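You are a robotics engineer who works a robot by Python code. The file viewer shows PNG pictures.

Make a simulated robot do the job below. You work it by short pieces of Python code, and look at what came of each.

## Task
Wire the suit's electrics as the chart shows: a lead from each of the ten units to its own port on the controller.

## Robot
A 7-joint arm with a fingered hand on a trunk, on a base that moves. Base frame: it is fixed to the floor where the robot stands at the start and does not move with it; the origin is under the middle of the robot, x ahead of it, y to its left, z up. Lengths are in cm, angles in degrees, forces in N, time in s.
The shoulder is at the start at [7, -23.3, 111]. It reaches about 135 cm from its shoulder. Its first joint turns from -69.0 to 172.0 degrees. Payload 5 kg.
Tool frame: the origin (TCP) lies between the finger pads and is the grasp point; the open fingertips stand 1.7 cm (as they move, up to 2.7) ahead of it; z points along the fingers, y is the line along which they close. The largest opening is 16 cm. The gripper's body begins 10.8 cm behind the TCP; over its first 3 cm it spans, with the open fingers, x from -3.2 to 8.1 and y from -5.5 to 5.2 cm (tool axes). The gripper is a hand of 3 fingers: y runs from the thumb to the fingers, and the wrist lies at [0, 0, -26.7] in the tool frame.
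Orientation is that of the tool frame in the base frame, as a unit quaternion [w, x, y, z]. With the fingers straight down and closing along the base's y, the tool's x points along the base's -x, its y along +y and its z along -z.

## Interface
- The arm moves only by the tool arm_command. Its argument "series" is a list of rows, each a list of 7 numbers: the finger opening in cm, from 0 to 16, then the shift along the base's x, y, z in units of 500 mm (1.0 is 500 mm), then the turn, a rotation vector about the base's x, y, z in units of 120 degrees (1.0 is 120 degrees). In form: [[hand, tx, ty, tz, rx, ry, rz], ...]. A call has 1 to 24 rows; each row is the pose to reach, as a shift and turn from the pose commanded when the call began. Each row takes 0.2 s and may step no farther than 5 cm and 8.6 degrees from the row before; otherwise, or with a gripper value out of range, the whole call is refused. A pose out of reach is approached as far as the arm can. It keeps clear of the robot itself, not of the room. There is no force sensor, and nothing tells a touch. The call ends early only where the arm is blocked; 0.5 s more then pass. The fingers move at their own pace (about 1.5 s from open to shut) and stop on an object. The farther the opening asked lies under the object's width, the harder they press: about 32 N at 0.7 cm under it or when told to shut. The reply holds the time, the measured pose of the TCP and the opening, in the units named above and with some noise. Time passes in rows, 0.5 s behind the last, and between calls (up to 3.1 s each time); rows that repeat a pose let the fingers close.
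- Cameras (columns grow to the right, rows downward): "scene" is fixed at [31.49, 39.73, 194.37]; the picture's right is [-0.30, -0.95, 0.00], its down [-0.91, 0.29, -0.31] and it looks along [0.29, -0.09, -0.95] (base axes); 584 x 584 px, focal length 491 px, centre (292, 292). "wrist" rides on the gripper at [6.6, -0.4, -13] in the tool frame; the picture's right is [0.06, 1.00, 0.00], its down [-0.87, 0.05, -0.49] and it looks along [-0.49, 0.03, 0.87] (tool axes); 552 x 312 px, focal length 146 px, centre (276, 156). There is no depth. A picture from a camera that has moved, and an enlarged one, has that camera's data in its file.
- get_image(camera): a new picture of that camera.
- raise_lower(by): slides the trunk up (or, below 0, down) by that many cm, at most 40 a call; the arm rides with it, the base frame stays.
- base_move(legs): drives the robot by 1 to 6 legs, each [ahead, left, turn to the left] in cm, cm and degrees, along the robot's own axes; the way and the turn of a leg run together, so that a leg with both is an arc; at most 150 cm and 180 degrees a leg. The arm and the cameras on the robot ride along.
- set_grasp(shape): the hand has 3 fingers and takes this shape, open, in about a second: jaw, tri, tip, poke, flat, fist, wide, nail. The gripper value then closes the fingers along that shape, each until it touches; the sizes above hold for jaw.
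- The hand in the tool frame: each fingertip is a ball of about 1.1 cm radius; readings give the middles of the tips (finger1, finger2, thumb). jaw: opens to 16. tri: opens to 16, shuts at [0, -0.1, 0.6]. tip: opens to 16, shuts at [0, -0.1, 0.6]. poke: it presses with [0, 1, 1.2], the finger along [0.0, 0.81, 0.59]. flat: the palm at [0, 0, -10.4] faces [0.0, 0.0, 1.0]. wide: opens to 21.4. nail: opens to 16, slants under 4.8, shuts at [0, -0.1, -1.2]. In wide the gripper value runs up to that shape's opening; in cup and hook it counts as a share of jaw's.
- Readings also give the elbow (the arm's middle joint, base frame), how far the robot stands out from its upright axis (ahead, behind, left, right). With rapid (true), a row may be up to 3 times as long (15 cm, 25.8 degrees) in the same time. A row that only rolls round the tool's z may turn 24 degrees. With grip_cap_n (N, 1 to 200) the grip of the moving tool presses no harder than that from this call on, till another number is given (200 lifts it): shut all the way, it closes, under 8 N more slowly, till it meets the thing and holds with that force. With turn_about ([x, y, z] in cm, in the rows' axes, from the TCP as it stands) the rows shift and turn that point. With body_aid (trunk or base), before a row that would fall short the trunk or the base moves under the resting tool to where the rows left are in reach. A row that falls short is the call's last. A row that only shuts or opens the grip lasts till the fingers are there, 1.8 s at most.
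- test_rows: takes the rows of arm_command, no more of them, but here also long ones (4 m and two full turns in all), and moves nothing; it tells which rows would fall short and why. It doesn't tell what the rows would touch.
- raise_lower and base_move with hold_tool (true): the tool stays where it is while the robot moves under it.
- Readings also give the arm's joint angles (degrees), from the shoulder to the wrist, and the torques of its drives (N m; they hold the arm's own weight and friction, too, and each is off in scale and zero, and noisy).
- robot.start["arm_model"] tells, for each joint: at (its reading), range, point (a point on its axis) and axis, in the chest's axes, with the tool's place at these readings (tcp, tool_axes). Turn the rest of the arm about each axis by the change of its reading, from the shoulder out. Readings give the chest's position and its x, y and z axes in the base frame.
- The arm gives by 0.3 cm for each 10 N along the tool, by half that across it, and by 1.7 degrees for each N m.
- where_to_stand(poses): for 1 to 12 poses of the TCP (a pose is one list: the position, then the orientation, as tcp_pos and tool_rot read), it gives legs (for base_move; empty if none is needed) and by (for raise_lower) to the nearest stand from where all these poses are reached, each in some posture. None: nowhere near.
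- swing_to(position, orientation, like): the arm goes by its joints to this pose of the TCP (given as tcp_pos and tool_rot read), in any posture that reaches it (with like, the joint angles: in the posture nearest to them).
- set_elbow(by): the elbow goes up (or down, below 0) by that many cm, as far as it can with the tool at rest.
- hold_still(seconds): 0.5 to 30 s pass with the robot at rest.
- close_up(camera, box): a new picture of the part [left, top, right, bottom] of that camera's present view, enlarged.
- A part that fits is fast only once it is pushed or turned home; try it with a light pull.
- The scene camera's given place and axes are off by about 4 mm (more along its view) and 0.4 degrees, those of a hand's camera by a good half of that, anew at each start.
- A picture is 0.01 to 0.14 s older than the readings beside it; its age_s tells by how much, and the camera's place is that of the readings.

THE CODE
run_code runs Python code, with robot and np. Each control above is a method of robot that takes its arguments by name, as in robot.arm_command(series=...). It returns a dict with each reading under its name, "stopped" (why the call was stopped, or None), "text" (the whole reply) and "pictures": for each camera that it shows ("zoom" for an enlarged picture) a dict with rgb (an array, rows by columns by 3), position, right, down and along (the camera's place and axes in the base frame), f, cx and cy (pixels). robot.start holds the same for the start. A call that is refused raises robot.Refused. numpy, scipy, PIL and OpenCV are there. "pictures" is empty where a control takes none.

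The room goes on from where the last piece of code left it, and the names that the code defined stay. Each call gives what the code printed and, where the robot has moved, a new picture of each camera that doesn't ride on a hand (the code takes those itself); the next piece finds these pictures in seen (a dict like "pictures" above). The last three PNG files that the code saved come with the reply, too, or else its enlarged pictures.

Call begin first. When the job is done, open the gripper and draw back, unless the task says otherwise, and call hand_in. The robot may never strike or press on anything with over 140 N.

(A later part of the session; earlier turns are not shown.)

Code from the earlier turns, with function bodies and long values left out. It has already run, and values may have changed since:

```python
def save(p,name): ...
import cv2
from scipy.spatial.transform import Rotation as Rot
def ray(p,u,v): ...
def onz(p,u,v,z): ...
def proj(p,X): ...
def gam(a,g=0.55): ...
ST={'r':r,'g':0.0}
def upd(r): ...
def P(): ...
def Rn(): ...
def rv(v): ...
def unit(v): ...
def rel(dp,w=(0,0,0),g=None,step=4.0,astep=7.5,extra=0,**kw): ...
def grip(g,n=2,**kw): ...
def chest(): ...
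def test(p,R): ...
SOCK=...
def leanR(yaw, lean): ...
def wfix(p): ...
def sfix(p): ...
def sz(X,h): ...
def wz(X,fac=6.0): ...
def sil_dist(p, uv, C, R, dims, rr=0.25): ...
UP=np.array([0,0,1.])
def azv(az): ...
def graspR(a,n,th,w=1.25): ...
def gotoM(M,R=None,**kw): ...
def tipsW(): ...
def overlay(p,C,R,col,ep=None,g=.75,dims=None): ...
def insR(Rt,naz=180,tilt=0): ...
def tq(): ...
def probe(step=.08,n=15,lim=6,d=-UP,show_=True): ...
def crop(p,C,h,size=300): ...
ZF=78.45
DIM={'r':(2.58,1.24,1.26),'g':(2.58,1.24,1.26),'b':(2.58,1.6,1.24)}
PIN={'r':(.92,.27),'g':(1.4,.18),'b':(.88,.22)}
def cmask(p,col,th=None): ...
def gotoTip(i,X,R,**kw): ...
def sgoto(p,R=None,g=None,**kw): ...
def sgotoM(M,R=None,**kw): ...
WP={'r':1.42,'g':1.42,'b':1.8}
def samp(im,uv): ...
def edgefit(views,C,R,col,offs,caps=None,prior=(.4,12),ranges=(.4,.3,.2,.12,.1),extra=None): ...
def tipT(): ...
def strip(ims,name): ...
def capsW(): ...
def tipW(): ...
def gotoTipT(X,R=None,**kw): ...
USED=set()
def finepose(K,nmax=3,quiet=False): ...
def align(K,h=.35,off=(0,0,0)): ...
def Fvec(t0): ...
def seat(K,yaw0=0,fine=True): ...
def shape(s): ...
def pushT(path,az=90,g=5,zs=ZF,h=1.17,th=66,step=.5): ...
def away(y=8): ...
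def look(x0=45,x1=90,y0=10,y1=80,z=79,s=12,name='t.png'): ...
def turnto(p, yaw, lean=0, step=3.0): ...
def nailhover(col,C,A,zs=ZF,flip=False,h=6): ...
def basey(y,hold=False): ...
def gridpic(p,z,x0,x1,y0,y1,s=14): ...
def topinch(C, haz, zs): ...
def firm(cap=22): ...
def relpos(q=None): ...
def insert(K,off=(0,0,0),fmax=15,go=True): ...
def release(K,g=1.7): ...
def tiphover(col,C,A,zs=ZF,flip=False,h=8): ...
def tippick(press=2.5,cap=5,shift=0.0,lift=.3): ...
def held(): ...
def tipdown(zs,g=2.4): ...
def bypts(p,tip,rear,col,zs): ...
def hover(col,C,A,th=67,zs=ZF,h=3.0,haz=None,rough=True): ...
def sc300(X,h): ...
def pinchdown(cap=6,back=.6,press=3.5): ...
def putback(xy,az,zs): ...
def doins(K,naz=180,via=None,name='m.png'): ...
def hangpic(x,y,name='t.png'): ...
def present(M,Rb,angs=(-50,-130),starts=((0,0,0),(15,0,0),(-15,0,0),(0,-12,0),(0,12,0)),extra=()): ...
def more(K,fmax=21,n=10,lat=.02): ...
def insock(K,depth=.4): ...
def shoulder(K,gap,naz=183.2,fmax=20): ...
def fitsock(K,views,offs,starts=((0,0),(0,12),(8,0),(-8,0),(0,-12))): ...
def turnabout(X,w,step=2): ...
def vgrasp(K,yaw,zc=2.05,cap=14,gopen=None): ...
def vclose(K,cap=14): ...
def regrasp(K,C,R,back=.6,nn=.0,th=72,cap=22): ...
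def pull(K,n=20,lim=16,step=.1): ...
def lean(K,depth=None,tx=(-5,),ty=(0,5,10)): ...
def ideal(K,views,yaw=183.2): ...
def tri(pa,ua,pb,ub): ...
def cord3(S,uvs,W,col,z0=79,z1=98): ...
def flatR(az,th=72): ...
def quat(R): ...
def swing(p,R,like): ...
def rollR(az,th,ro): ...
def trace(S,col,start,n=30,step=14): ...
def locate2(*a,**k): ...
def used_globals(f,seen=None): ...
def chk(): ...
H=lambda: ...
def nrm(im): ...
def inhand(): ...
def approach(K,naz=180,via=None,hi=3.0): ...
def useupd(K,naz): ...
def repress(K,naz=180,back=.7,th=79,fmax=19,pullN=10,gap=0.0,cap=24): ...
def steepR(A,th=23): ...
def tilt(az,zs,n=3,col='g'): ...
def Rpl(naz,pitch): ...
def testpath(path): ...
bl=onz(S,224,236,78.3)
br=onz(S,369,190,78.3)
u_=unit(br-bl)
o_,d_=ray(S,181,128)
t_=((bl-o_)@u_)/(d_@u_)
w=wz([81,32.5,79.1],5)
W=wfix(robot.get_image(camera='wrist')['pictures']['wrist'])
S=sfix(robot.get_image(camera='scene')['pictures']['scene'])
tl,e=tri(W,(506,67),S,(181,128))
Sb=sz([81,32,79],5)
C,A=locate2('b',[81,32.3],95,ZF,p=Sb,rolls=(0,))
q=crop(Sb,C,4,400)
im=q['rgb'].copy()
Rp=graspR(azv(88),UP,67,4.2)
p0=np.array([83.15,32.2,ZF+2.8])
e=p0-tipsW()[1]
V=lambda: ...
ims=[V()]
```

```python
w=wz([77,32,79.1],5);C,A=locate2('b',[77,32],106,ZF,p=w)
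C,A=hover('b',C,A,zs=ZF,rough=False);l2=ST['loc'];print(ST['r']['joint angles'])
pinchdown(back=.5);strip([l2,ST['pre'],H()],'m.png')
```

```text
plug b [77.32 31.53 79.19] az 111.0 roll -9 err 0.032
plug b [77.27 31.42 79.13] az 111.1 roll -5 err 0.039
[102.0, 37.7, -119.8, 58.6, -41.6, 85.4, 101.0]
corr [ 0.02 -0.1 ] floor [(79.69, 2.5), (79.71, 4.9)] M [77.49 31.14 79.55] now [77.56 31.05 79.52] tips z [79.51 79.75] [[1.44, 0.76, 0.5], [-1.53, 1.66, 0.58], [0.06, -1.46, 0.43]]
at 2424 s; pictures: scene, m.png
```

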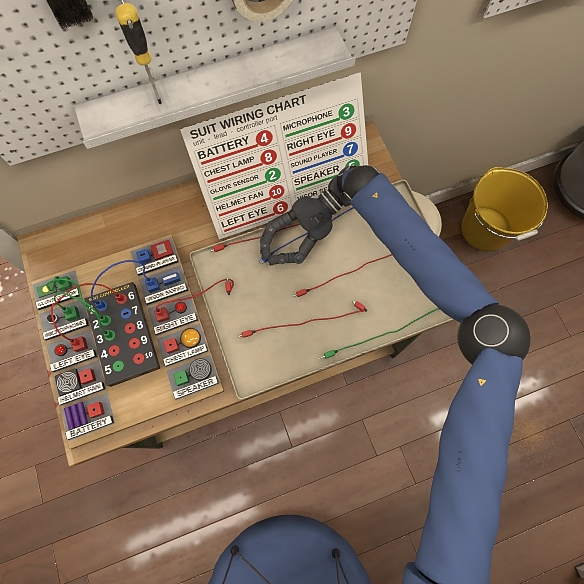

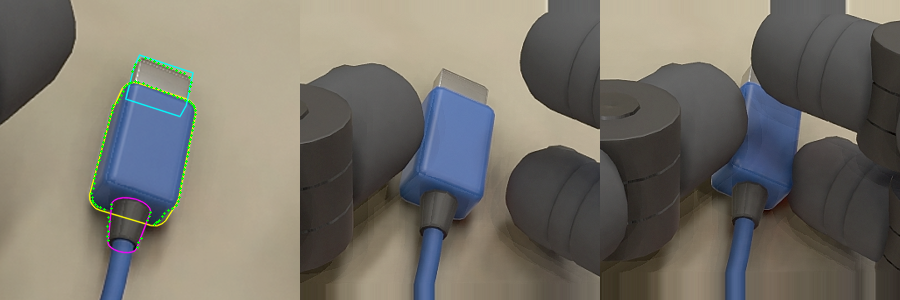

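```python
firm();rel([-3,-1,6],step=1.5);R0b=graspR(azv(90),UP,67,WP['b'])
pics=present(np.array([70,33,93.5]),R0b,angs=(-65,-125));strip(pics,'m.png')
```

```text
held [[1.45, 0.26, 0.42], [-1.53, 1.71, 0.74], [-0.03, -1.31, 0.36]]
tip [-0.13  0.42  3.35] moved [-0.05  0.13  0.16] axis [0.39 0.13 0.91] turn [ 4. -1. -0.] offs [-0.07 -0.02  0.05  0.04 -0.    0.  ] sd [0.03 0.02 0.03 0.95 0.38 0.6 ] 
 in plug frame (a,b,n): G [-0.02  1.17  2.41] F [-0.69 -1.46  0.5 ] T [-0.63  1.77  0.48]
at 2436 s; pictures: scene, m.png
```

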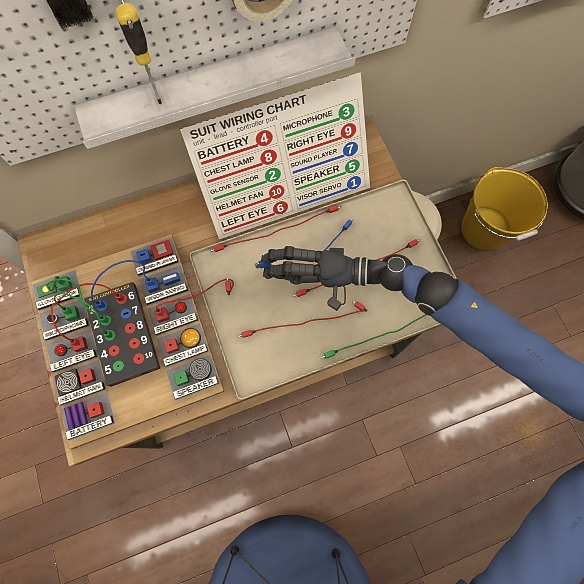

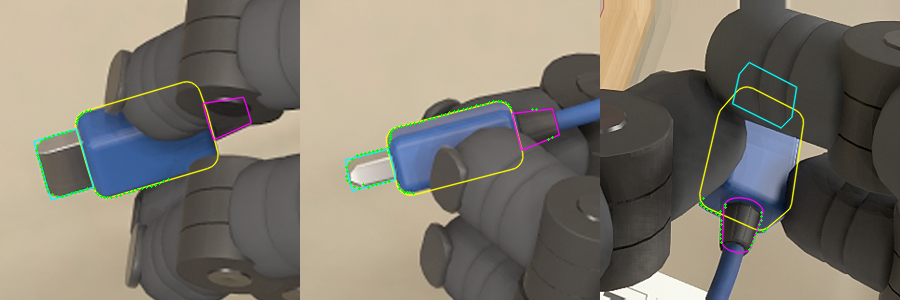

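```python
gotoM([71,40,92],R0b,step=2,astep=6);basey(62,hold=True)
Ri=insR(ST['Rt'],183.2)
for X_ in ([72,46,88],[80,51,88],[86,54,86.5],[86.1,60.8,81]):print(test(np.array(X_)-Ri@tipT(),Ri)[:60].replace('\n',' '))
gotoTipT([72,46,88],Ri,step=1.5,astep=5);gotoTipT([80,51,87.5],Ri,step=1.2);gotoTipT([86,54.5,85.5],Ri,step=1.2)
d,ims=inhand();strip(ims,'m.png');save(robot.get_image(camera='wrist')['pictures']['wrist'],'w.png');print(ST['r']['joint angles'])
```

```text
every row is in reach fingertips at the last pose, as now be
every row is in reach fingertips at the last pose, as now be
every row is in reach fingertips at the last pose, as now be
every row is in reach fingertips at the last pose, as now be
in-hand change [-1.9  0.7 -0.7] tip [-0.01 -0.07 -0.03]
[123.2, 19.9, -126.1, 84.4, -52.8, 13.7, 36.4]
at 2450 s; pictures: scene, m.png, w.png
```

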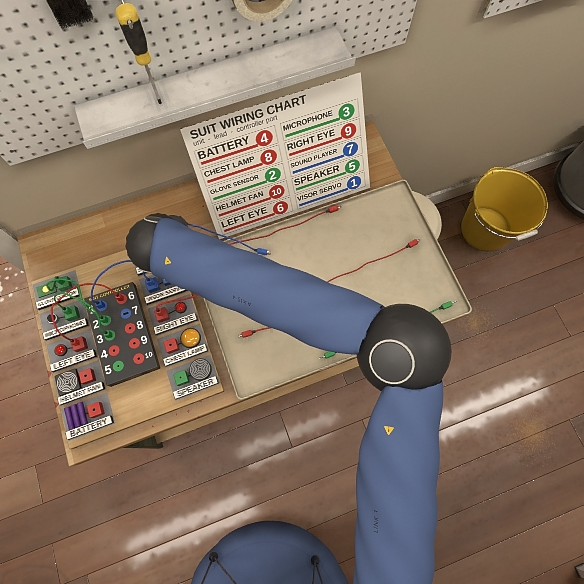

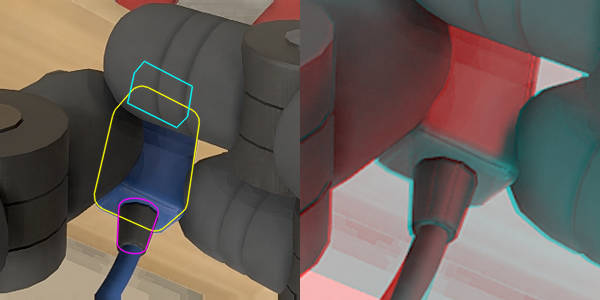

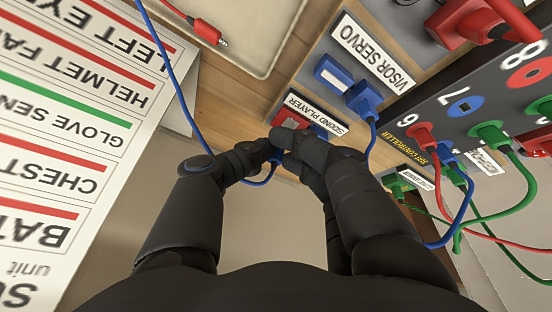

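```python
gotoTipT(SOCK['sound']+[0,0,2.4],Ri,step=.8);gotoTipT(SOCK['sound']+[0,0,1.1],Ri,step=.8)
d,ims=inhand();Pa,Ra=finepose('sound');strip(ims,'m.png');save(robot.get_image(camera='wrist')['pictures']['wrist'],'w.png')
print('slot axis check',(Ra@ST['Rt']).round(3))
```

```text
in-hand change [-2.   0.5 -0.3] tip [-0.   -0.06 -0.01]
 fine ['7'] [-0.06  0.    0.01] cost 0.6
slot axis check [[ 0.    0.05 -1.  ]
 [ 0.   -1.   -0.05]
 [-1.   -0.   -0.  ]]
at 2453 s; pictures: scene, m.png, w.png
```

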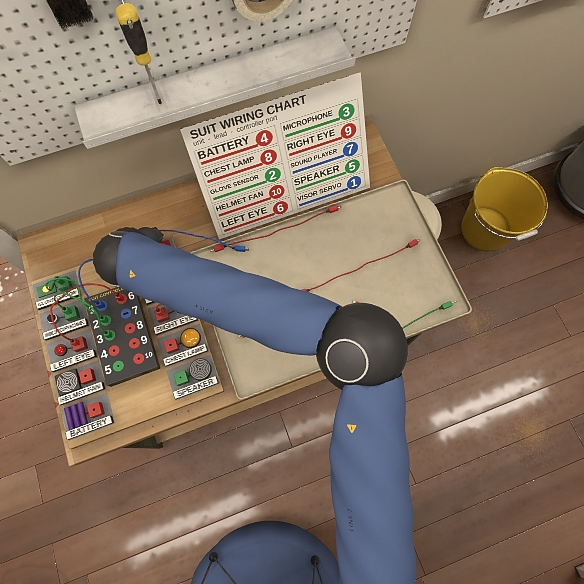

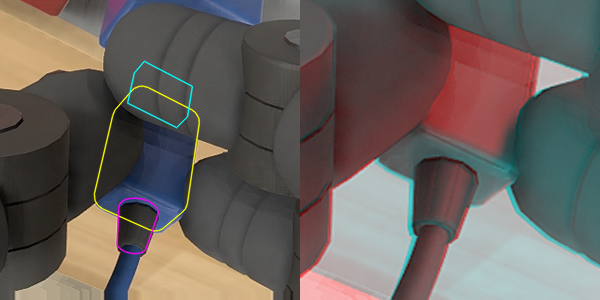

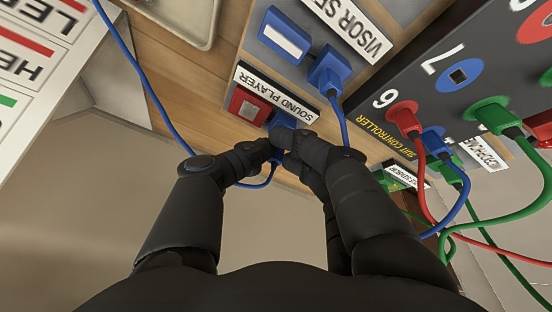

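```python
def insertB(K,off=(0,0,0),fmax=16,k=.013):
    align(K,off=off);r0,q0=relpos();pl=PIN[ST['col']][0];rel([0,0,-.1]);t0=tq();ST['t0']=t0;ST['r0']=r0;log=[];state='?';sh=0;fz=0;bdir=Rn()@ST['Rt'][:,1]
    for i in range(30):
        d=SOCK[K][2]-tipW()[2];want=min(k*max(fz-1,0),.22) if d>.2 else 0;ds=np.clip(want-sh,0,.06);sh+=ds
        rel(bdir*ds+[0,0,-.1]);f=Fvec(t0);fz=f[2];d=SOCK[K][2]-tipW()[2];r1,q=relpos();sl=r0-r1;log.append('%.2f:%.0f(%.0f,%.0f s%.2f)'%(d,f[2],f[0],f[1],sl))
        if sl>.45 and d-sl<pl-.25: state='slipping';break
        if d<.25 and f[2]>8: state='rim';break
        if f[2]>fmax: state='home' if d>pl-.1 else 'stuck';break
        if d>pl+.6: state='deep';break
    print(' '.join(log),'|',state,'shift %.2f'%sh,ST['r']['fingertips']);ST['ins']=overlay(q,ST['Ct'],ST['Rt'],ST['col']);return state
st=insertB('sound');strip([ST['ins'],lean('sound',tx=(0,),ty=(0,5))],'m.png')
```

```text
fine ['7'] [-0.06  0.    0.01] cost 0.6
 err [-0.07  0.1  -0.91]
 fine ['7'] [ 0.08 -0.01 -0.03] cost 1.1
 err [ 0.03 -0.05  0.15]
-0.28:1(-1,0 s0.00) 0.04:-1(1,-0 s0.00) 0.01:0(-0,-0 s0.01) -0.17:-1(0,0 s0.00) 0.05:2(-0,-0 s0.01) 0.06:1(1,0 s0.01) 0.20:2(-0,1 s0.04) 0.33:4(-0,2 s0.08) 0.34:5(-0,1 s0.08) 0.33:5(-0,2 s0.06) 0.38:7(-1,2 s0.12) 0.54:8(-1,2 s0.12) 0.59:9(-2,2 s0.13) 0.62:10(-2,1 s0.14) 0.69:11(-2,2 s0.15) 0.89:9(-2,2 s0.14) 0.90:9(-2,2 s0.14) 1.06:9(-1,3 s0.13) 1.06:10(-1,2 s0.15) 1.07:11(-1,1 s0.15) 1.09:13(-2,1 s0.16) 1.11:15(-2,0 s0.18) 1.13:17(-3,0 s0.20) | home shift 0.18 [[1.43, 0.0, 0.22], [-1.44, 1.74, 0.75], [0.03, -0.94, 0.32]]
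lean xy [-4.1 -1.3] yaw 178.9 F [-3.3  0.3 17.3] [[-1.44, 1.74, 0.75], [0.03, -0.94, 0.32]]
at 2466 s; pictures: scene, m.png
```

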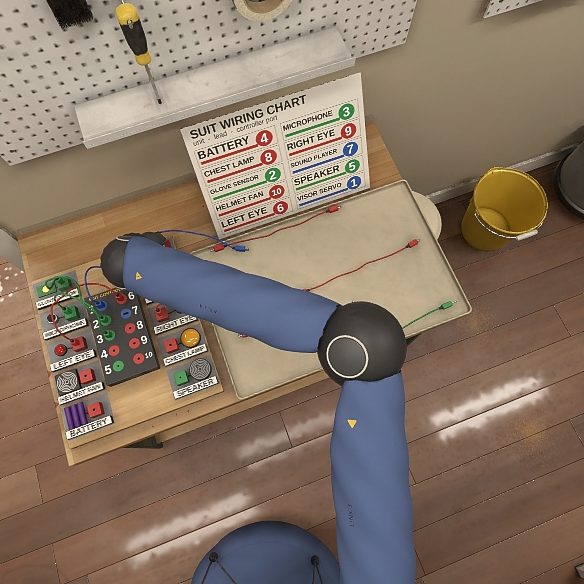

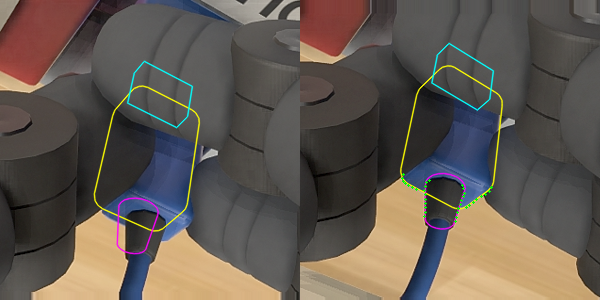

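```python
rel([0,.1,.5]);grip(2.3,3);USED.add('sound');p=seat('sound',yaw0=3.2)
rel([-.4,0,1.6],step=.6);rel([-1,-.3,3.5],step=1);rel([-2,-1,6],step=1.5);w1=wz(SOCK['sound']+[0,0,1.5],6)
rel([-4,-4,6],g=4,step=2);away(12);S=sz(SOCK['sound']+[0,0,1.5],6)
strip([p]+[cv2.resize(i_,(300,300)) for i_ in ideal('sound',[w1,S])],'m.png');look(42,94,20,92,z=80,s=14)
```

```text
seat sound gap -0.15 +- 0.03 xy [0. 0.] tilt [-0.1 -0.1]
at 2476 s; pictures: scene, m.png, t.png
```

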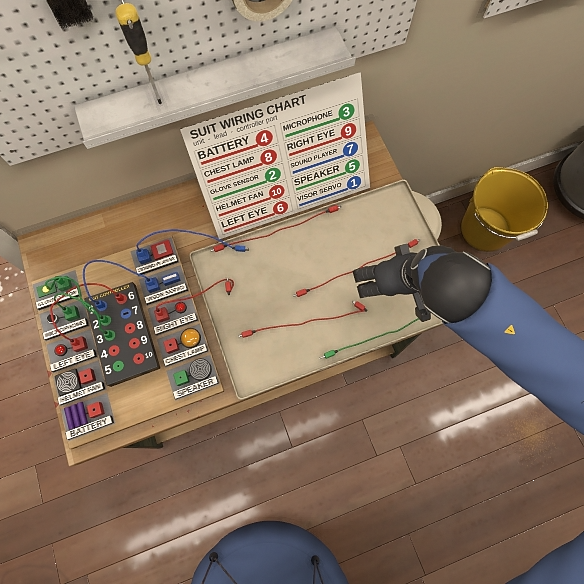

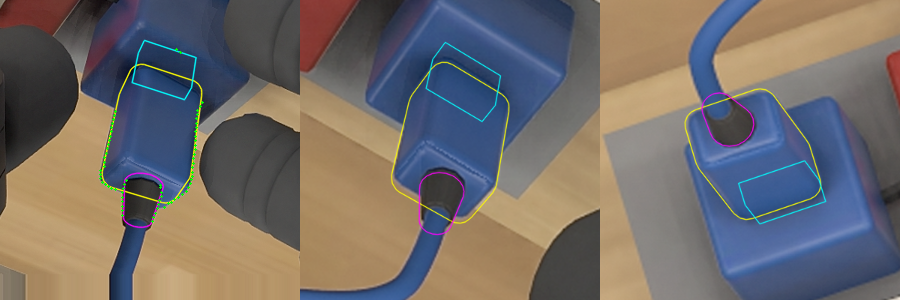

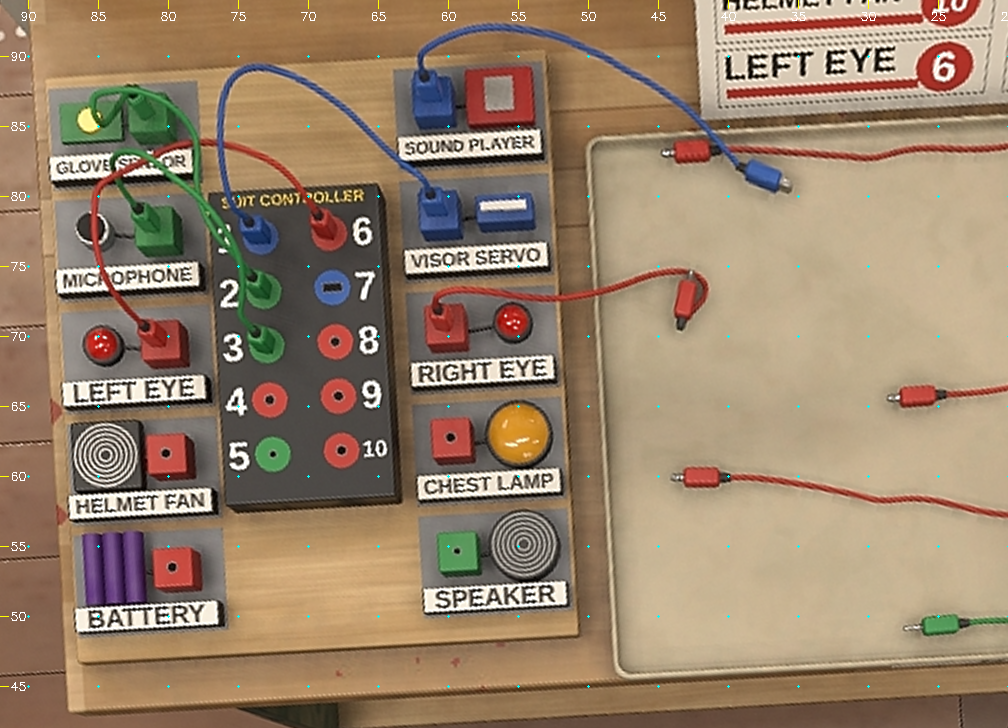

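```python
S=sz([81.5,37.6,79],5);C,A=locate2('b',[81.5,37.6],-112,ZF,p=S);l=ST['loc']
turnto([72,28,97],150,0,step=4);sgotoM([76,34,ZF+10],graspR(azv(85),UP,67,4.2),g=3.6,step=3)
Rp=graspR(azv(85),UP,67,4.2);p0=np.r_[(C+2.25*azv(A+90)-.2*azv(A))[:2],ZF+2.8];print(p0)
gotoTip(1,p0+[0,-1,3],Rp,step=2);gotoTip(1,p0,Rp,step=1);e=p0-tipsW()[1];rel(e*.7+[0,0,-1.15],step=.4);print(tipsW()-[0,0,ZF])
V=lambda:gam(crop(wz([80,38,79.1],4),[80,38,79.1],4.5,300)['rgb'],.75)
ims=[l,V()]
for i in range(2):rel([-2.0,.5,0],step=.35)
ims.append(V());rel([.7,-.3,0]);rel([0,-2,3.5],step=1.2);ims.append(V());strip(ims,'m.png')
```

```text
plug b [81.62 37.46 79.48] az -112.4 roll -52 err 0.028
[83.77 36.79 81.25]
[[83.2  37.78  4.35]
 [83.77 36.6   1.62]
 [77.86 37.23  1.57]]
at 2489 s; pictures: scene, m.png
```

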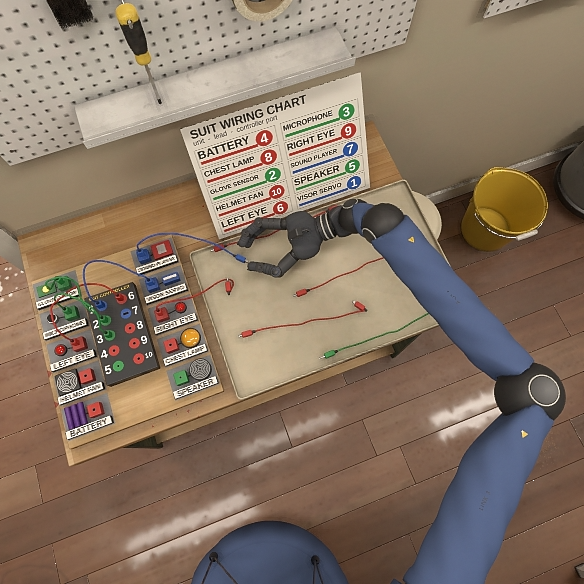

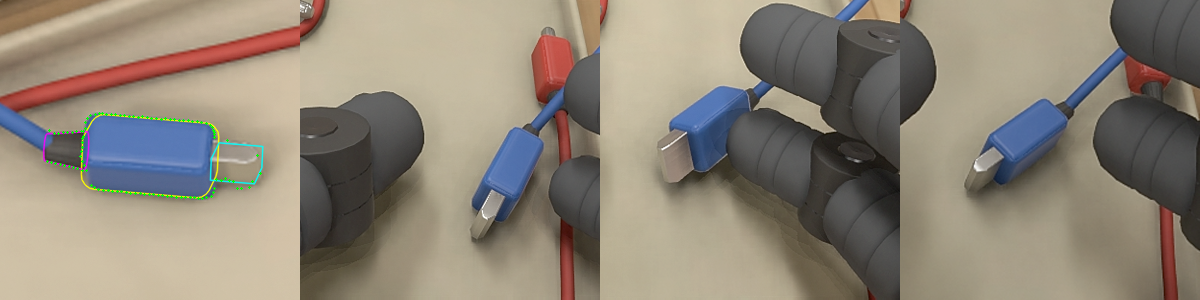

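```python
w=wz([78.3,38,79.2],5);C,A=locate2('b',[78.5,38,79.25],-128,ZF,p=w,rolls=(90,),rough=False);l=ST['loc']
d_=azv(A-90);p0=np.r_[(C-2.1*d_)[:2],ZF+3.4];print(p0)
gotoTip(1,p0,Rp,step=1);e=p0-tipsW()[1];rel(e*.7+[0,0,-1.2],step=.4);print(tipsW()-[0,0,ZF])
V=lambda:gam(crop(wz([77.5,38.5,79.1],4),[77.5,38.5,79.1],4.5,300)['rgb'],.75)
ims=[l]
for i in range(3):rel(d_*.95,step=.3);ims.append(V())
strip(ims,'m.png');print(tipsW()-[0,0,ZF])
```

```text
plug b [78.91 38.16 79.28] az -127.2 roll 92 err 0.075
[80.58 36.89 81.85]
[[80.29 37.88  4.94]
 [80.84 36.72  2.19]
 [74.94 37.38  2.15]]
[[77.82 39.68  4.86]
 [78.37 38.52  2.12]
 [72.47 39.19  2.09]]
at 2494 s; pictures: scene, m.png
```

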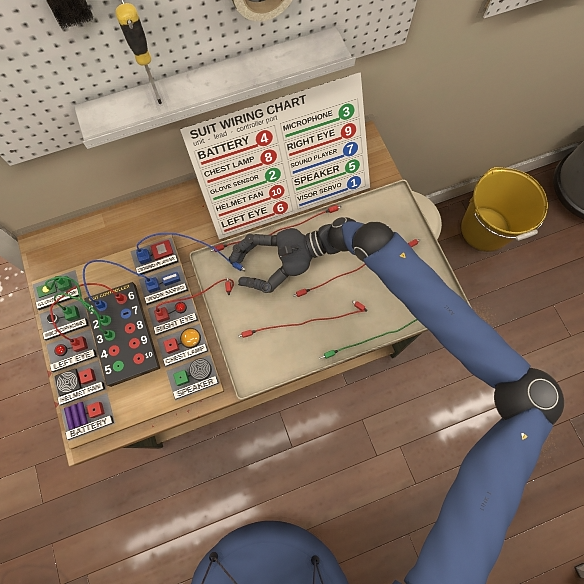

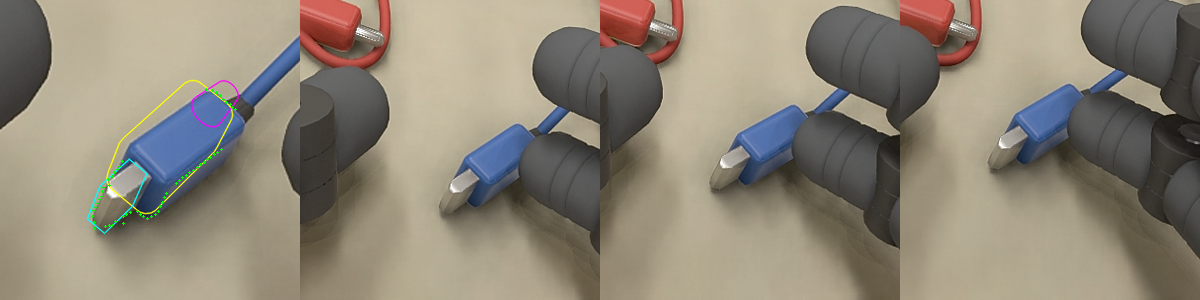

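```python
rel([.8,-.6,0]);rel([1.5,-4,3],step=1.2)
w=wz([77.3,39.5,79.2],5);S=sz([77.3,39.5,79.2],5)
def fit2(col,C0,A,views,rolls=(0,45,90,-45),offs=None):
    qs=[crop(p,C0,3,300) for p in views];best=None
    for ro in rolls:
      for dA in (0,):
        C,R,x,pics,sd=edgefit(qs,np.array(C0,float),rv([0,0,A+dA])@rv([ro,0,0]),col,offs or [.05]*len(qs),[capsW()]*len(qs),(.6,25),ranges=(.45,.3,.2,.1))
        sc=0
        for j,q in enumerate(qs):
            m=cmask(q,col);vv,uu=np.nonzero(m[::4,::4]);uv=np.stack([uu*4+.5,vv*4+.5],1);d=sil_dist(q,uv,C,R,DIM[col],.24);sc+=np.sum(d<0)-3*np.sum((d>.06)&(d<.3))
        sc+=sum((np.abs(p.astype(int)-[0,255,0]).sum(2)==0).sum() for p in pics)*.3
        if best is None or sc>best[0]:best=(sc,C,R,pics)
    sc,C,R,pics=best;print('fit2',C,'az,pitch,roll',Rot.from_matrix(R).as_euler('ZYX',degrees=True).round(1));ST['loc']=np.hstack(pics);return C,R
def blob(p,C0,col,z):
    q=crop(p,C0,3.5,300);m=cv2.erode(cmask(q,col).astype(np.uint8),np.ones((25,25),np.uint8));vv,uu=np.nonzero(m);return onz(q,uu.mean(),vv.mean(),z)
c0=blob(S,[77.3,39.5,79.2],'b',79.3);print(c0);C,Rf=fit2('b',c0,-128,[w,S]);strip([ST['loc']],'m.png')
```

```text
[77.38 39.52 79.3 ]
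fit2 [77.35 39.45 79.16] az,pitch,roll [-139.1   -1.9   94.1]
at 2497 s; pictures: scene, m.png
```

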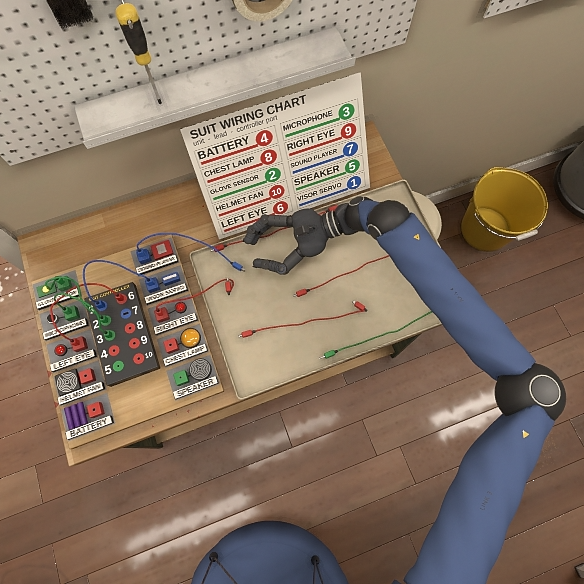

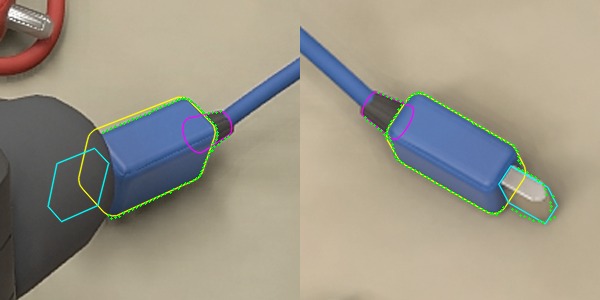

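```python
A=221;Rp=graspR(azv(85),UP,67,8);d_=azv(131);p0=np.r_[(C-.15*d_)[:2],ZF+3.6]
gotoTip(1,p0+[0,0,1],Rp,step=1);gotoTip(1,p0,Rp,step=.6);e=p0-tipsW()[1];rel(e*.8+[0,0,-.5],step=.4);o=probe(.07,10,1.5);print(tipsW()-[0,0,ZF])
ims=[V()]
for dz in (0,-.05,-.25):rel(d_*.8+[0,0,dz],step=.2);ims.append(V())
rel([0,0,1.5],step=.5);rel([1.5,-3,2.5],step=1.2);ims.append(V());strip(ims,'m.png')
```

```text
[(81.75, -0.3), (81.64, -0.5), (81.78, -0.1), (81.54, -0.7), (81.53, -0.0), (81.37, -0.5), (81.36, -0.3), (81.37, 0.2), (81.35, 1.6)]
[[77.04 40.44  5.42]
 [77.33 39.31  2.62]
 [71.46 40.1   3.1 ]]
at 2510 s; pictures: scene, m.png
```

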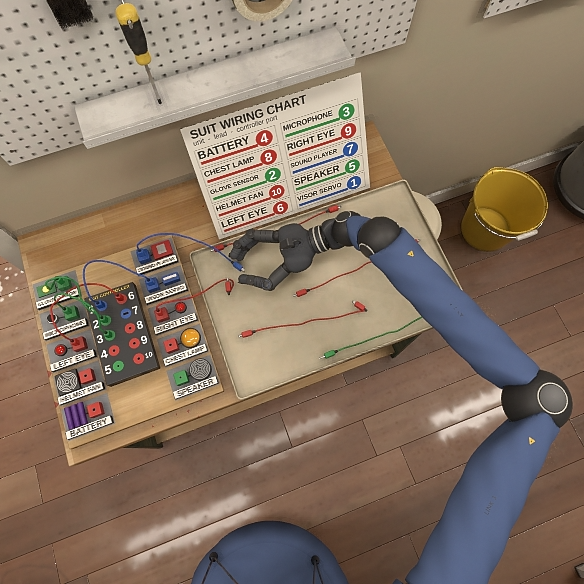

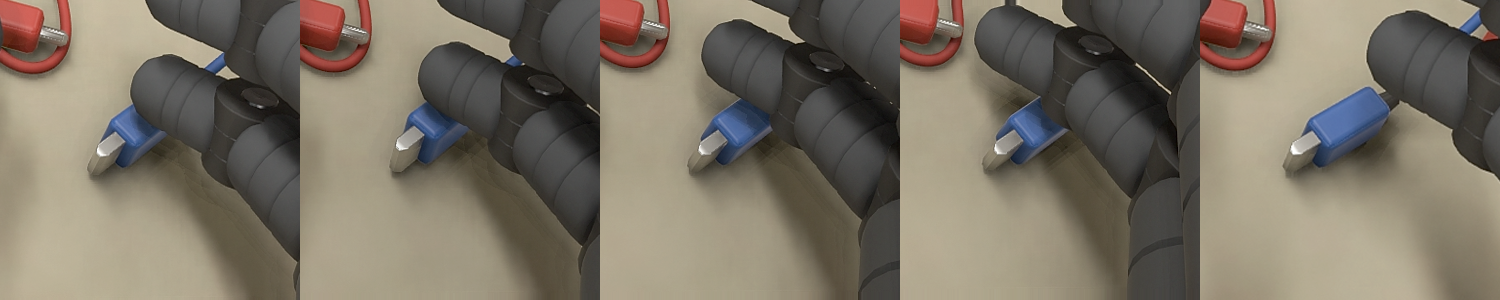

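```python
w=wz([77.3,39.5,79.2],5);S=sz([77.3,39.5,79.2],5);C,Rf=fit2('b',C,-139,[w,S],rolls=(90,))
p0=np.r_[(C-.2*d_)[:2],ZF+3.4]
gotoTip(1,p0+[0,0,1],Rp,step=1);gotoTip(1,p0,Rp,step=.6);e=p0-tipsW()[1];rel(e*.8+[0,0,-.5],step=.4);o=probe(.07,14,3.0);print(tipsW()-[0,0,ZF])
ims=[V()]
for dz in (0.1,0.0,-.25):rel(d_*.7+[0,0,dz],step=.15);ims.append(V())
rel([0,0,1.5],step=.5);rel([1.5,-3,2.5],step=1.2);ims.append(V());strip(ims,'m.png')
```

```text
fit2 [77.45 39.4  78.81] az,pitch,roll [-144.8    0.8   89.2]
[(81.43, -0.5), (81.39, 1.2), (81.38, 1.8), (81.37, 4.4)]
[[77.31 40.54  5.43]
 [77.53 39.37  2.67]
 [71.73 40.21  3.12]]
at 2521 s; pictures: scene, m.png
```

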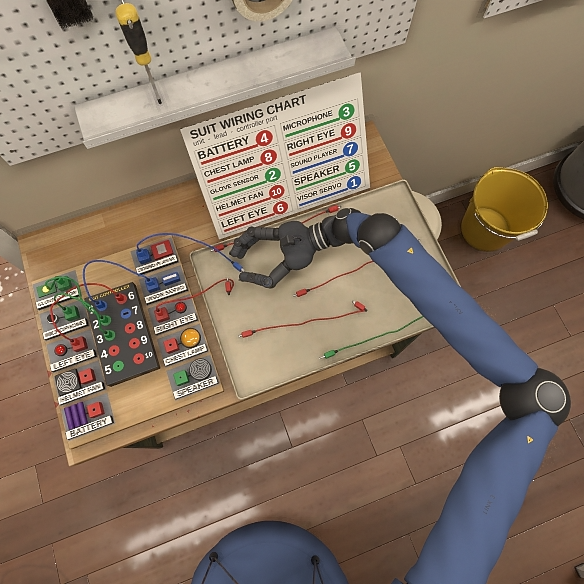

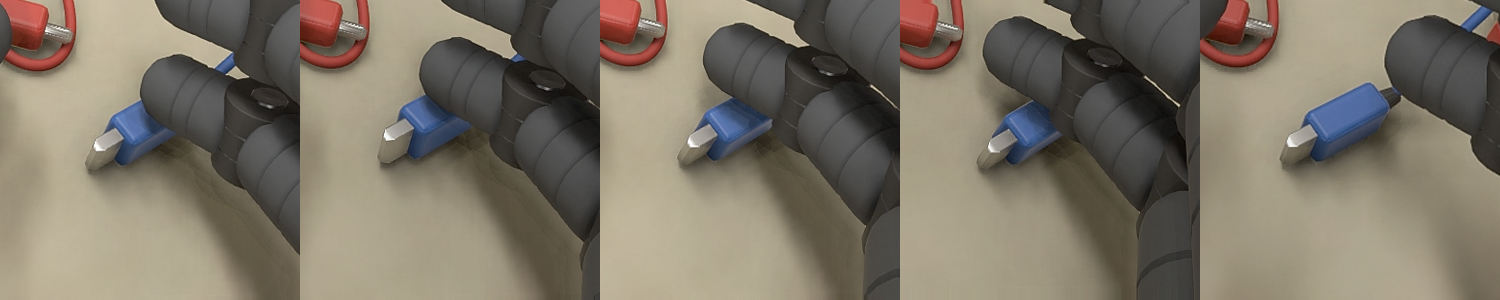

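```python
w=wz([77.3,39.5,79.2],5);S=sz([77.3,39.5,79.2],5);c0=blob(S,C,'b',79.3);C,Rf=fit2('b',c0,-141,[S,w],rolls=(90,),offs=[.03,.1]);l=ST['loc']
A=np.degrees(np.arctan2(Rf[1,0],Rf[0,0]));d_=azv(A-90);Rp=graspR(azv(85),UP,67,12);p0=np.r_[(c0-2.15*d_)[:2],ZF+2.9]
gotoTip(1,p0+[0,0,1.5],Rp,step=1);gotoTip(1,p0,Rp,step=.6);e=p0-tipsW()[1];rel(e*.8+[0,0,-1.45],step=.4);print(tipsW()-[0,0,ZF])
ims=[]
for dd,dz in ((.9,0),(.6,.25),(.5,.35),(.7,.1)):rel(d_*dd+[0,0,dz],step=.2);ims.append(V())
strip(ims,'m.png');strip([l],'a.png');print(tipsW()-[0,0,ZF])
```

```text
fit2 [77.35 39.4  78.89] az,pitch,roll [-146.6    0.7   93.5]
[[78.35 38.69  4.22]
 [78.47 37.54  1.39]
 [72.69 38.45  2.1 ]]
[[76.94 40.89  4.95]
 [77.06 39.73  2.11]
 [71.28 40.64  2.83]]
at 2530 s; pictures: scene, m.png, a.png
```

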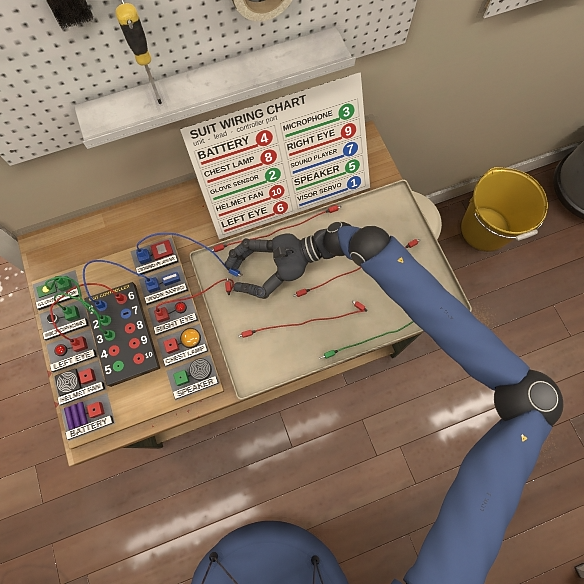

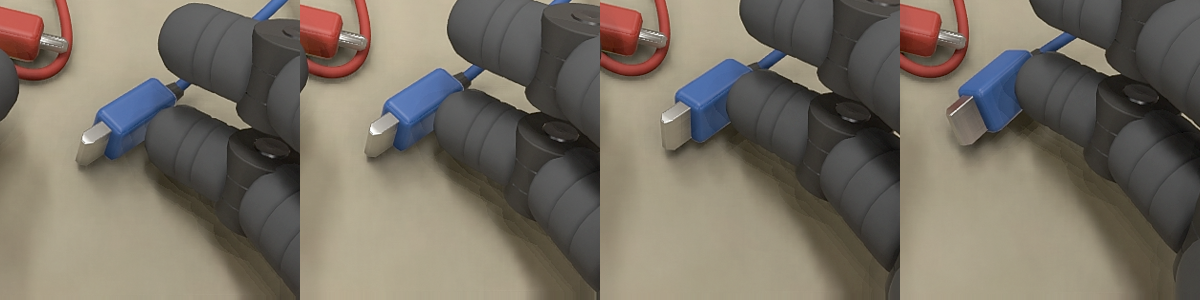

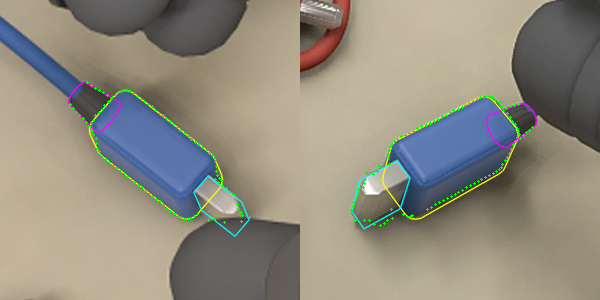

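```python
ims=[]
for dd,dz in ((.5,.15),(.5,0)):rel(d_*dd+[0,0,dz],step=.2);ims.append(V())
print(tipsW()-[0,0,ZF]);rel([0,0,1.2],step=.2);ims.append(V());rel([2,-3,2.5],step=1);ims.append(V())
strip(ims,'m.png')
```

```text
[[76.4  41.77  5.29]
 [76.52 40.62  2.46]
 [70.74 41.53  3.17]]
at 2535 s; pictures: scene, m.png
```

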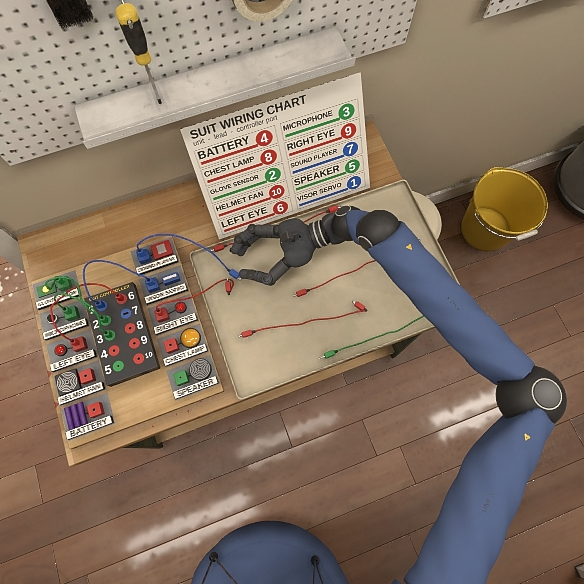

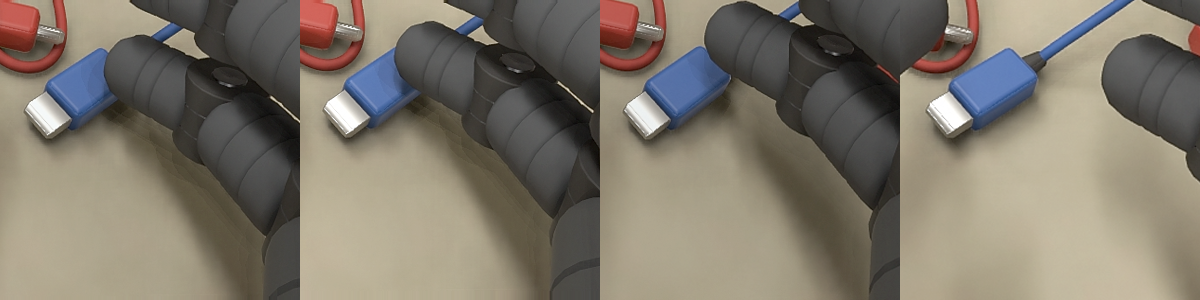

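```python
rel([0,-8,6],step=2);look(66,86,34,50,z=78.9,s=45)
S=sz([75.7,40.3,79],5);C,A=locate2('b',[75.7,40.2],-140,ZF,p=S);strip([ST['loc']],'m.png')
```

```text
plug b [75.6  40.67 79.16] az -141.1 roll 6 err 0.025
at 2536 s; pictures: scene, t.png, m.png
```

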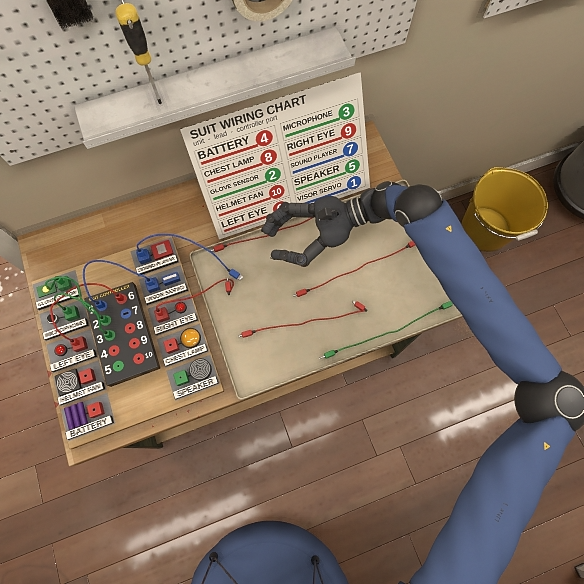

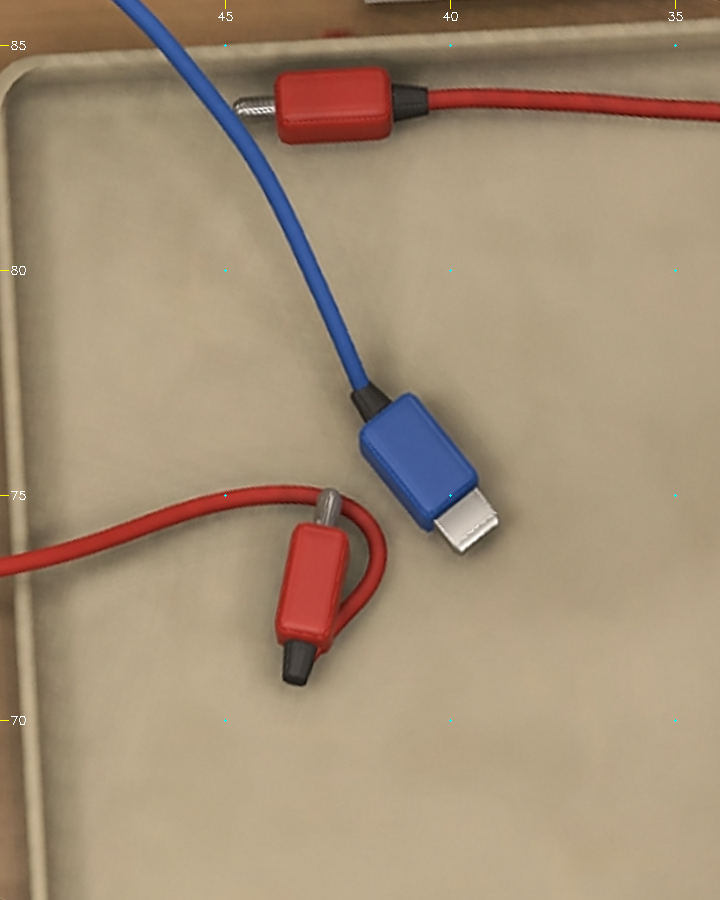

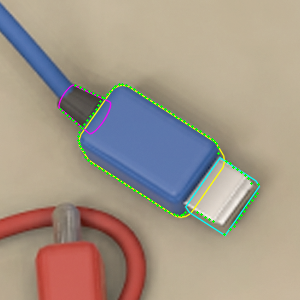

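```python
A=219;turnto([72,36,98],200,0,step=3);grip(2.4,2)
def steepR(A,th=23,w=1.42): return rv(4*azv(A))@graspR(azv(A),UP,th,w)
R=steepR(A,20,2.6);p0=np.array([76.8,44.1,ZF+2.6])
gotoTip(1,p0+[-1,-1,7],R,step=2,astep=5);gotoTip(1,p0,R,step=1);e=p0-tipsW()[1];rel(e*.7+[0,0,-.9],step=.4);o=probe(.08,8,1.8);rel([0,0,.2]);print(tipsW()-[0,0,ZF],ST['r']['joint angles'])
V=lambda:gam(crop(wz([75.5,41.5,79.1],4),[75.5,41.5,79.1],4.5,300)['rgb'],.75)
ims=[V()]
for i in range(2):rel([-1.45,-.75,0],step=.25);ims.append(V())
print(tipsW()-[0,0,ZF]);strip(ims,'m.png')
```

```text
Traceback (most recent call last):
  File "code252", line 4, in <module>
    gotoTip(1,p0+[-1,-1,7],R,step=2,astep=5);gotoTip(1,p0,R,step=1);e=p0-tipsW()[1];rel(e*.7+[0,0,-.9],step=.4);o=probe(.08,8,1.8);rel([0,0,.2]);print(tipsW()-[0,0,ZF],ST['r']['joint angles'])
    ~~~~~~~^^^^^^^^^^^^^^^^^^^^^^^^^^^^^^^^^
  File "code35", line 28, in gotoTip
    def gotoTip(i,X,R,**kw): return goto(np.array(X)-R@np.array(ST['r']['fingertips'][i]),R,**kw)
                                    ~~~~^^^^^^^^^^^^^^^^^^^^^^^^^^^^^^^^^^^^^^^^^^^^^^^^^^^^^^^^^
  File "code29", line 7, in goto
    if chk and (e>1.0 or ea>2.5): raise RuntimeError('fell short %.1f cm %.1f deg; j %s'%(e,ea,ST['r']['joint angles']))
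                                  ^^^^^^^^^^^^^^^^^^^^^^^^^^^^^^^^^^^^^^^^^^^^^^^^^^^^^^^^^^^^^^^^^^^^^^^^^^^^^^^^^^^^^^
RuntimeError: fell short 3.2 cm 11.3 deg; j [126.3, 7.0, -146.2, 63.6, -83.3, 54.2, -13.0]
at 2545 s; pictures: scene
```

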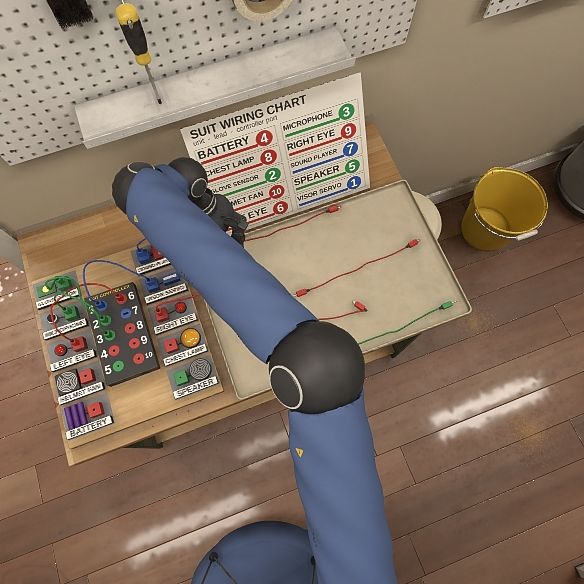

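```python
ft=np.array(ST['r']['fingertips'][1])
print(P(),chest()[0])
for h_ in (9,2.6,1.3):print(test(np.array([76.8,44.1,ZF+h_])-R@ft,R)[:420])
```

```text
[75.51 39.64 91.5 ] [-14.34  61.97 102.25]
would fall short: row 1 (row 1: joint 3, 5 at its end (1 is at the shoulder); short by 4.0 cm and 11.0 degrees; another posture of the arm reaches the last pose; with body_aid the robot looks for a place from which the rows are in reach)
fingertips at the last pose, as now bent (base frame): [[75.3, 41.6, 88.2], [76.8, 44.0, 87.2], [79.7, 40.3, 87.4]]
would fall short: row 1 (row 1: joint 3, 5 at its end (1 is at the shoulder); short by 4.4 cm and 6.0 degrees; another posture of the arm reaches the last pose; with body_aid the robot looks for a place from which the rows are in reach)
fingertips at the last pose, as now bent (base frame): [[75.3, 41.6, 81.8], [76.8, 44.0, 80.8], [79.7, 40.3, 81.0]]
would fall short: row 1 (row 1: joint 3, 5 at its end (1 is at the shoulder); short by 2.9 cm and 3.0 degrees; another posture of the arm reaches the last pose; with body_aid the robot looks for a place from which the rows are in reach)
fingertips at the last pose, as now bent (base frame): [[75.3, 41.6, 80.5], [76.8, 44.0, 79.5], [79.7, 40.3, 79.7]]
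at 2545 s; pictures: scene
```

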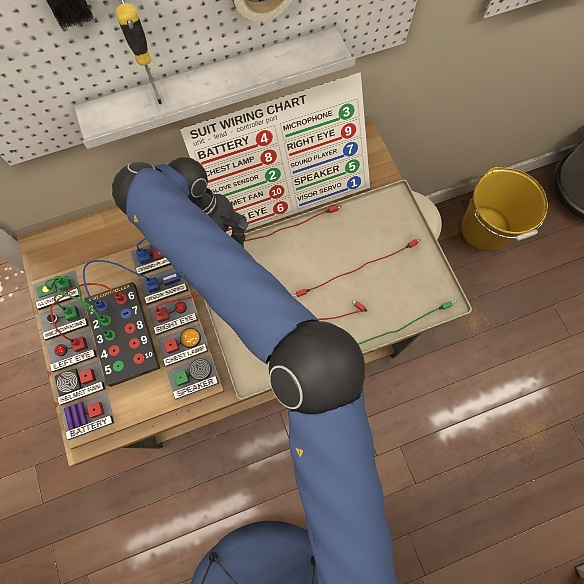

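```python
print({k:v for k,v in robot.start.items() if 'chest' in k or 'trunk' in k})
sgoto(P()+[-1,0,1],leanR(225,0),step=2)
upd(robot.raise_lower(by=12,hold_tool=True));print(chest()[0],ST['r']['joint angles'])
for h_ in (9,2.6,1.3):print(test(np.array([76.8,44.1,ZF+h_])-R@ft,R)[:120])
```

```text
{'trunk travel left (down, up)': [-50.0, 44.0], 'chest position': [0.34, -0.41, 110.89], 'chest axes': [[1.0, 0.0, -0.0039], [0.0, 1.0, 0.0038], [0.0039, -0.0038, 1.0]]}
[-14.31  61.72 114.21] [122.8, 24.4, -132.9, 83.9, -65.3, 32.1, 10.1]
every row is in reach
fingertips at the last pose, as now bent (base frame): [[75.2, 42.0, 88.5], [76.8, 44.3, 87.5], [7
every row is in reach
fingertips at the last pose, as now bent (base frame): [[75.2, 42.0, 82.1], [76.8, 44.3, 81.1], [7
every row is in reach
fingertips at the last pose, as now bent (base frame): [[75.2, 42.0, 80.8], [76.8, 44.3, 79.8], [7
at 2549 s; pictures: scene
```

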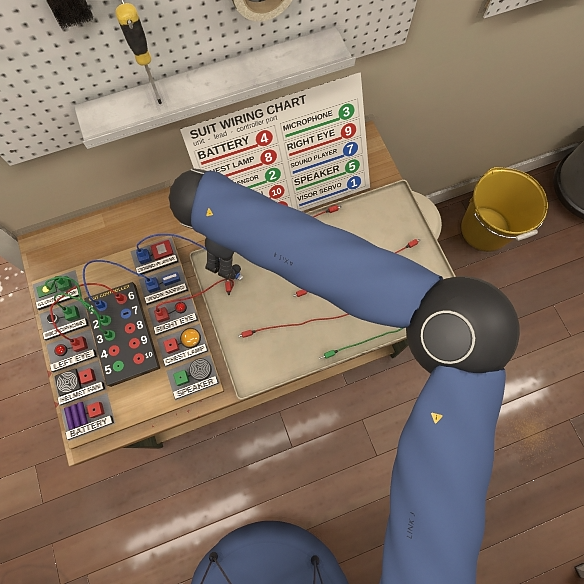

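```python
gotoTip(1,p0+[-1,-1,7],R,step=2,astep=5);gotoTip(1,p0,R,step=1);e=p0-tipsW()[1];rel(e*.7+[0,0,-.9],step=.4);o=probe(.08,8,1.8);rel([0,0,.2]);print(tipsW()-[0,0,ZF],ST['r']['joint angles'])
V=lambda:gam(crop(wz([75.5,41.5,79.1],4),[75.5,41.5,79.1],4.5,300)['rgb'],.75)
ims=[V()]
for i in range(2):rel([-1.45,-.75,0],step=.25);ims.append(V())
print(tipsW()-[0,0,ZF]);strip(ims,'m.png')
```

```text
[(79.97, -1.3), (79.93, 0.3), (79.91, -0.3), (79.75, 3.6)]
[[75.18 41.78  2.38]
 [76.58 44.36  1.35]
 [79.78 40.52  1.66]] [108.8, 3.4, -145.2, 56.8, -77.9, 45.5, -16.6]
[[72.22 40.29  2.41]
 [73.76 42.74  1.35]
 [76.82 39.05  1.69]]
at 2560 s; pictures: scene, m.png
```

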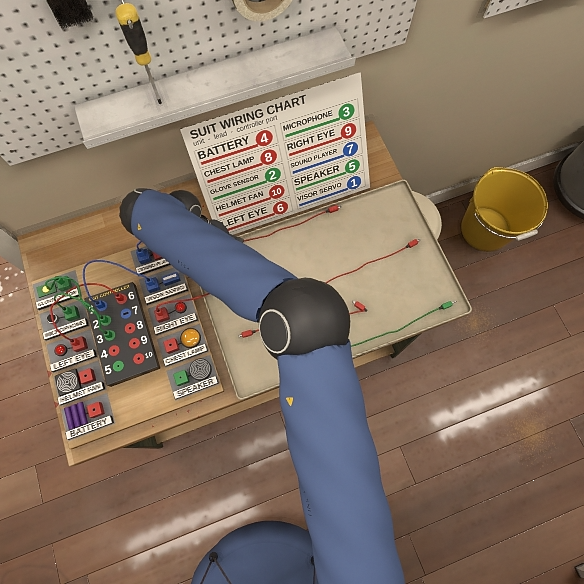

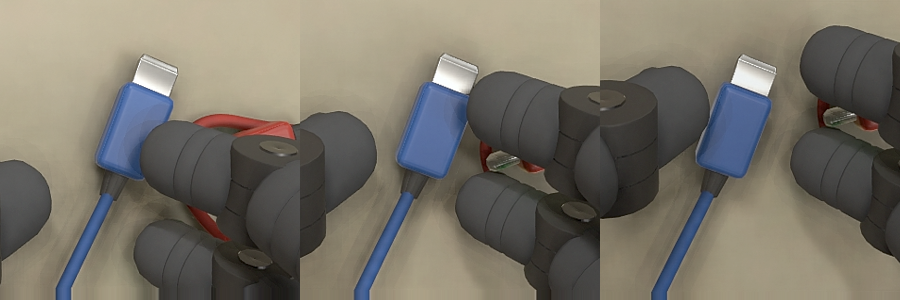

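```python
w=wz([75.6,40.7,79.1],6);C,A=locate2('b',[75.6,40.67,79.1],219,ZF,p=w,rough=False,rolls=(0,));l=ST['loc']
R=rv(1.5*azv(A))@graspR(azv(A),UP,21,1.8);M=np.r_[(C-.5*azv(A))[:2],ZF+1.65]
mid=tipsW()[1:].mean(0);w_=Rot.from_matrix(R@Rn().T).as_rotvec(degrees=True);rel([0,0,.2]);turnabout(mid,w_,step=2)
rel((M-tipsW()[1:].mean(0))*[1,1,0],g=1.9,step=.3,extra=1);o=probe(.08,10,2.5);print(tipsW()-[0,0,ZF],M);a=H()
grip(0,5,grip_cap_n=5);print(ST['r']['fingertips'],tipsW()-[0,0,ZF]);b=H()
rel([0,0,.5],step=.2);strip([l,a,b,H()],'m.png');print(ST['r']['fingertips'])
```

```text
plug b [75.61 40.7  79.12] az -141.0 roll -6 err 0.029
[(80.05, 0.6), (80.07, 2.1), (80.04, 3.6)]
[[73.21 39.96  2.52]
 [74.6  42.47  1.49]
 [77.42 39.19  1.64]] [76.   41.01 80.1 ]
[[1.56, 0.74, 0.52], [-1.5, 1.53, 0.76], [-0.01, -1.46, 0.56]] [[74.39 39.3   2.37]
 [75.   42.21  1.29]
 [76.94 39.49  1.51]]
[[1.56, 0.74, 0.52], [-1.47, 1.42, 0.68], [-0.01, -1.46, 0.56]]
at 2567 s; pictures: scene, m.png
```

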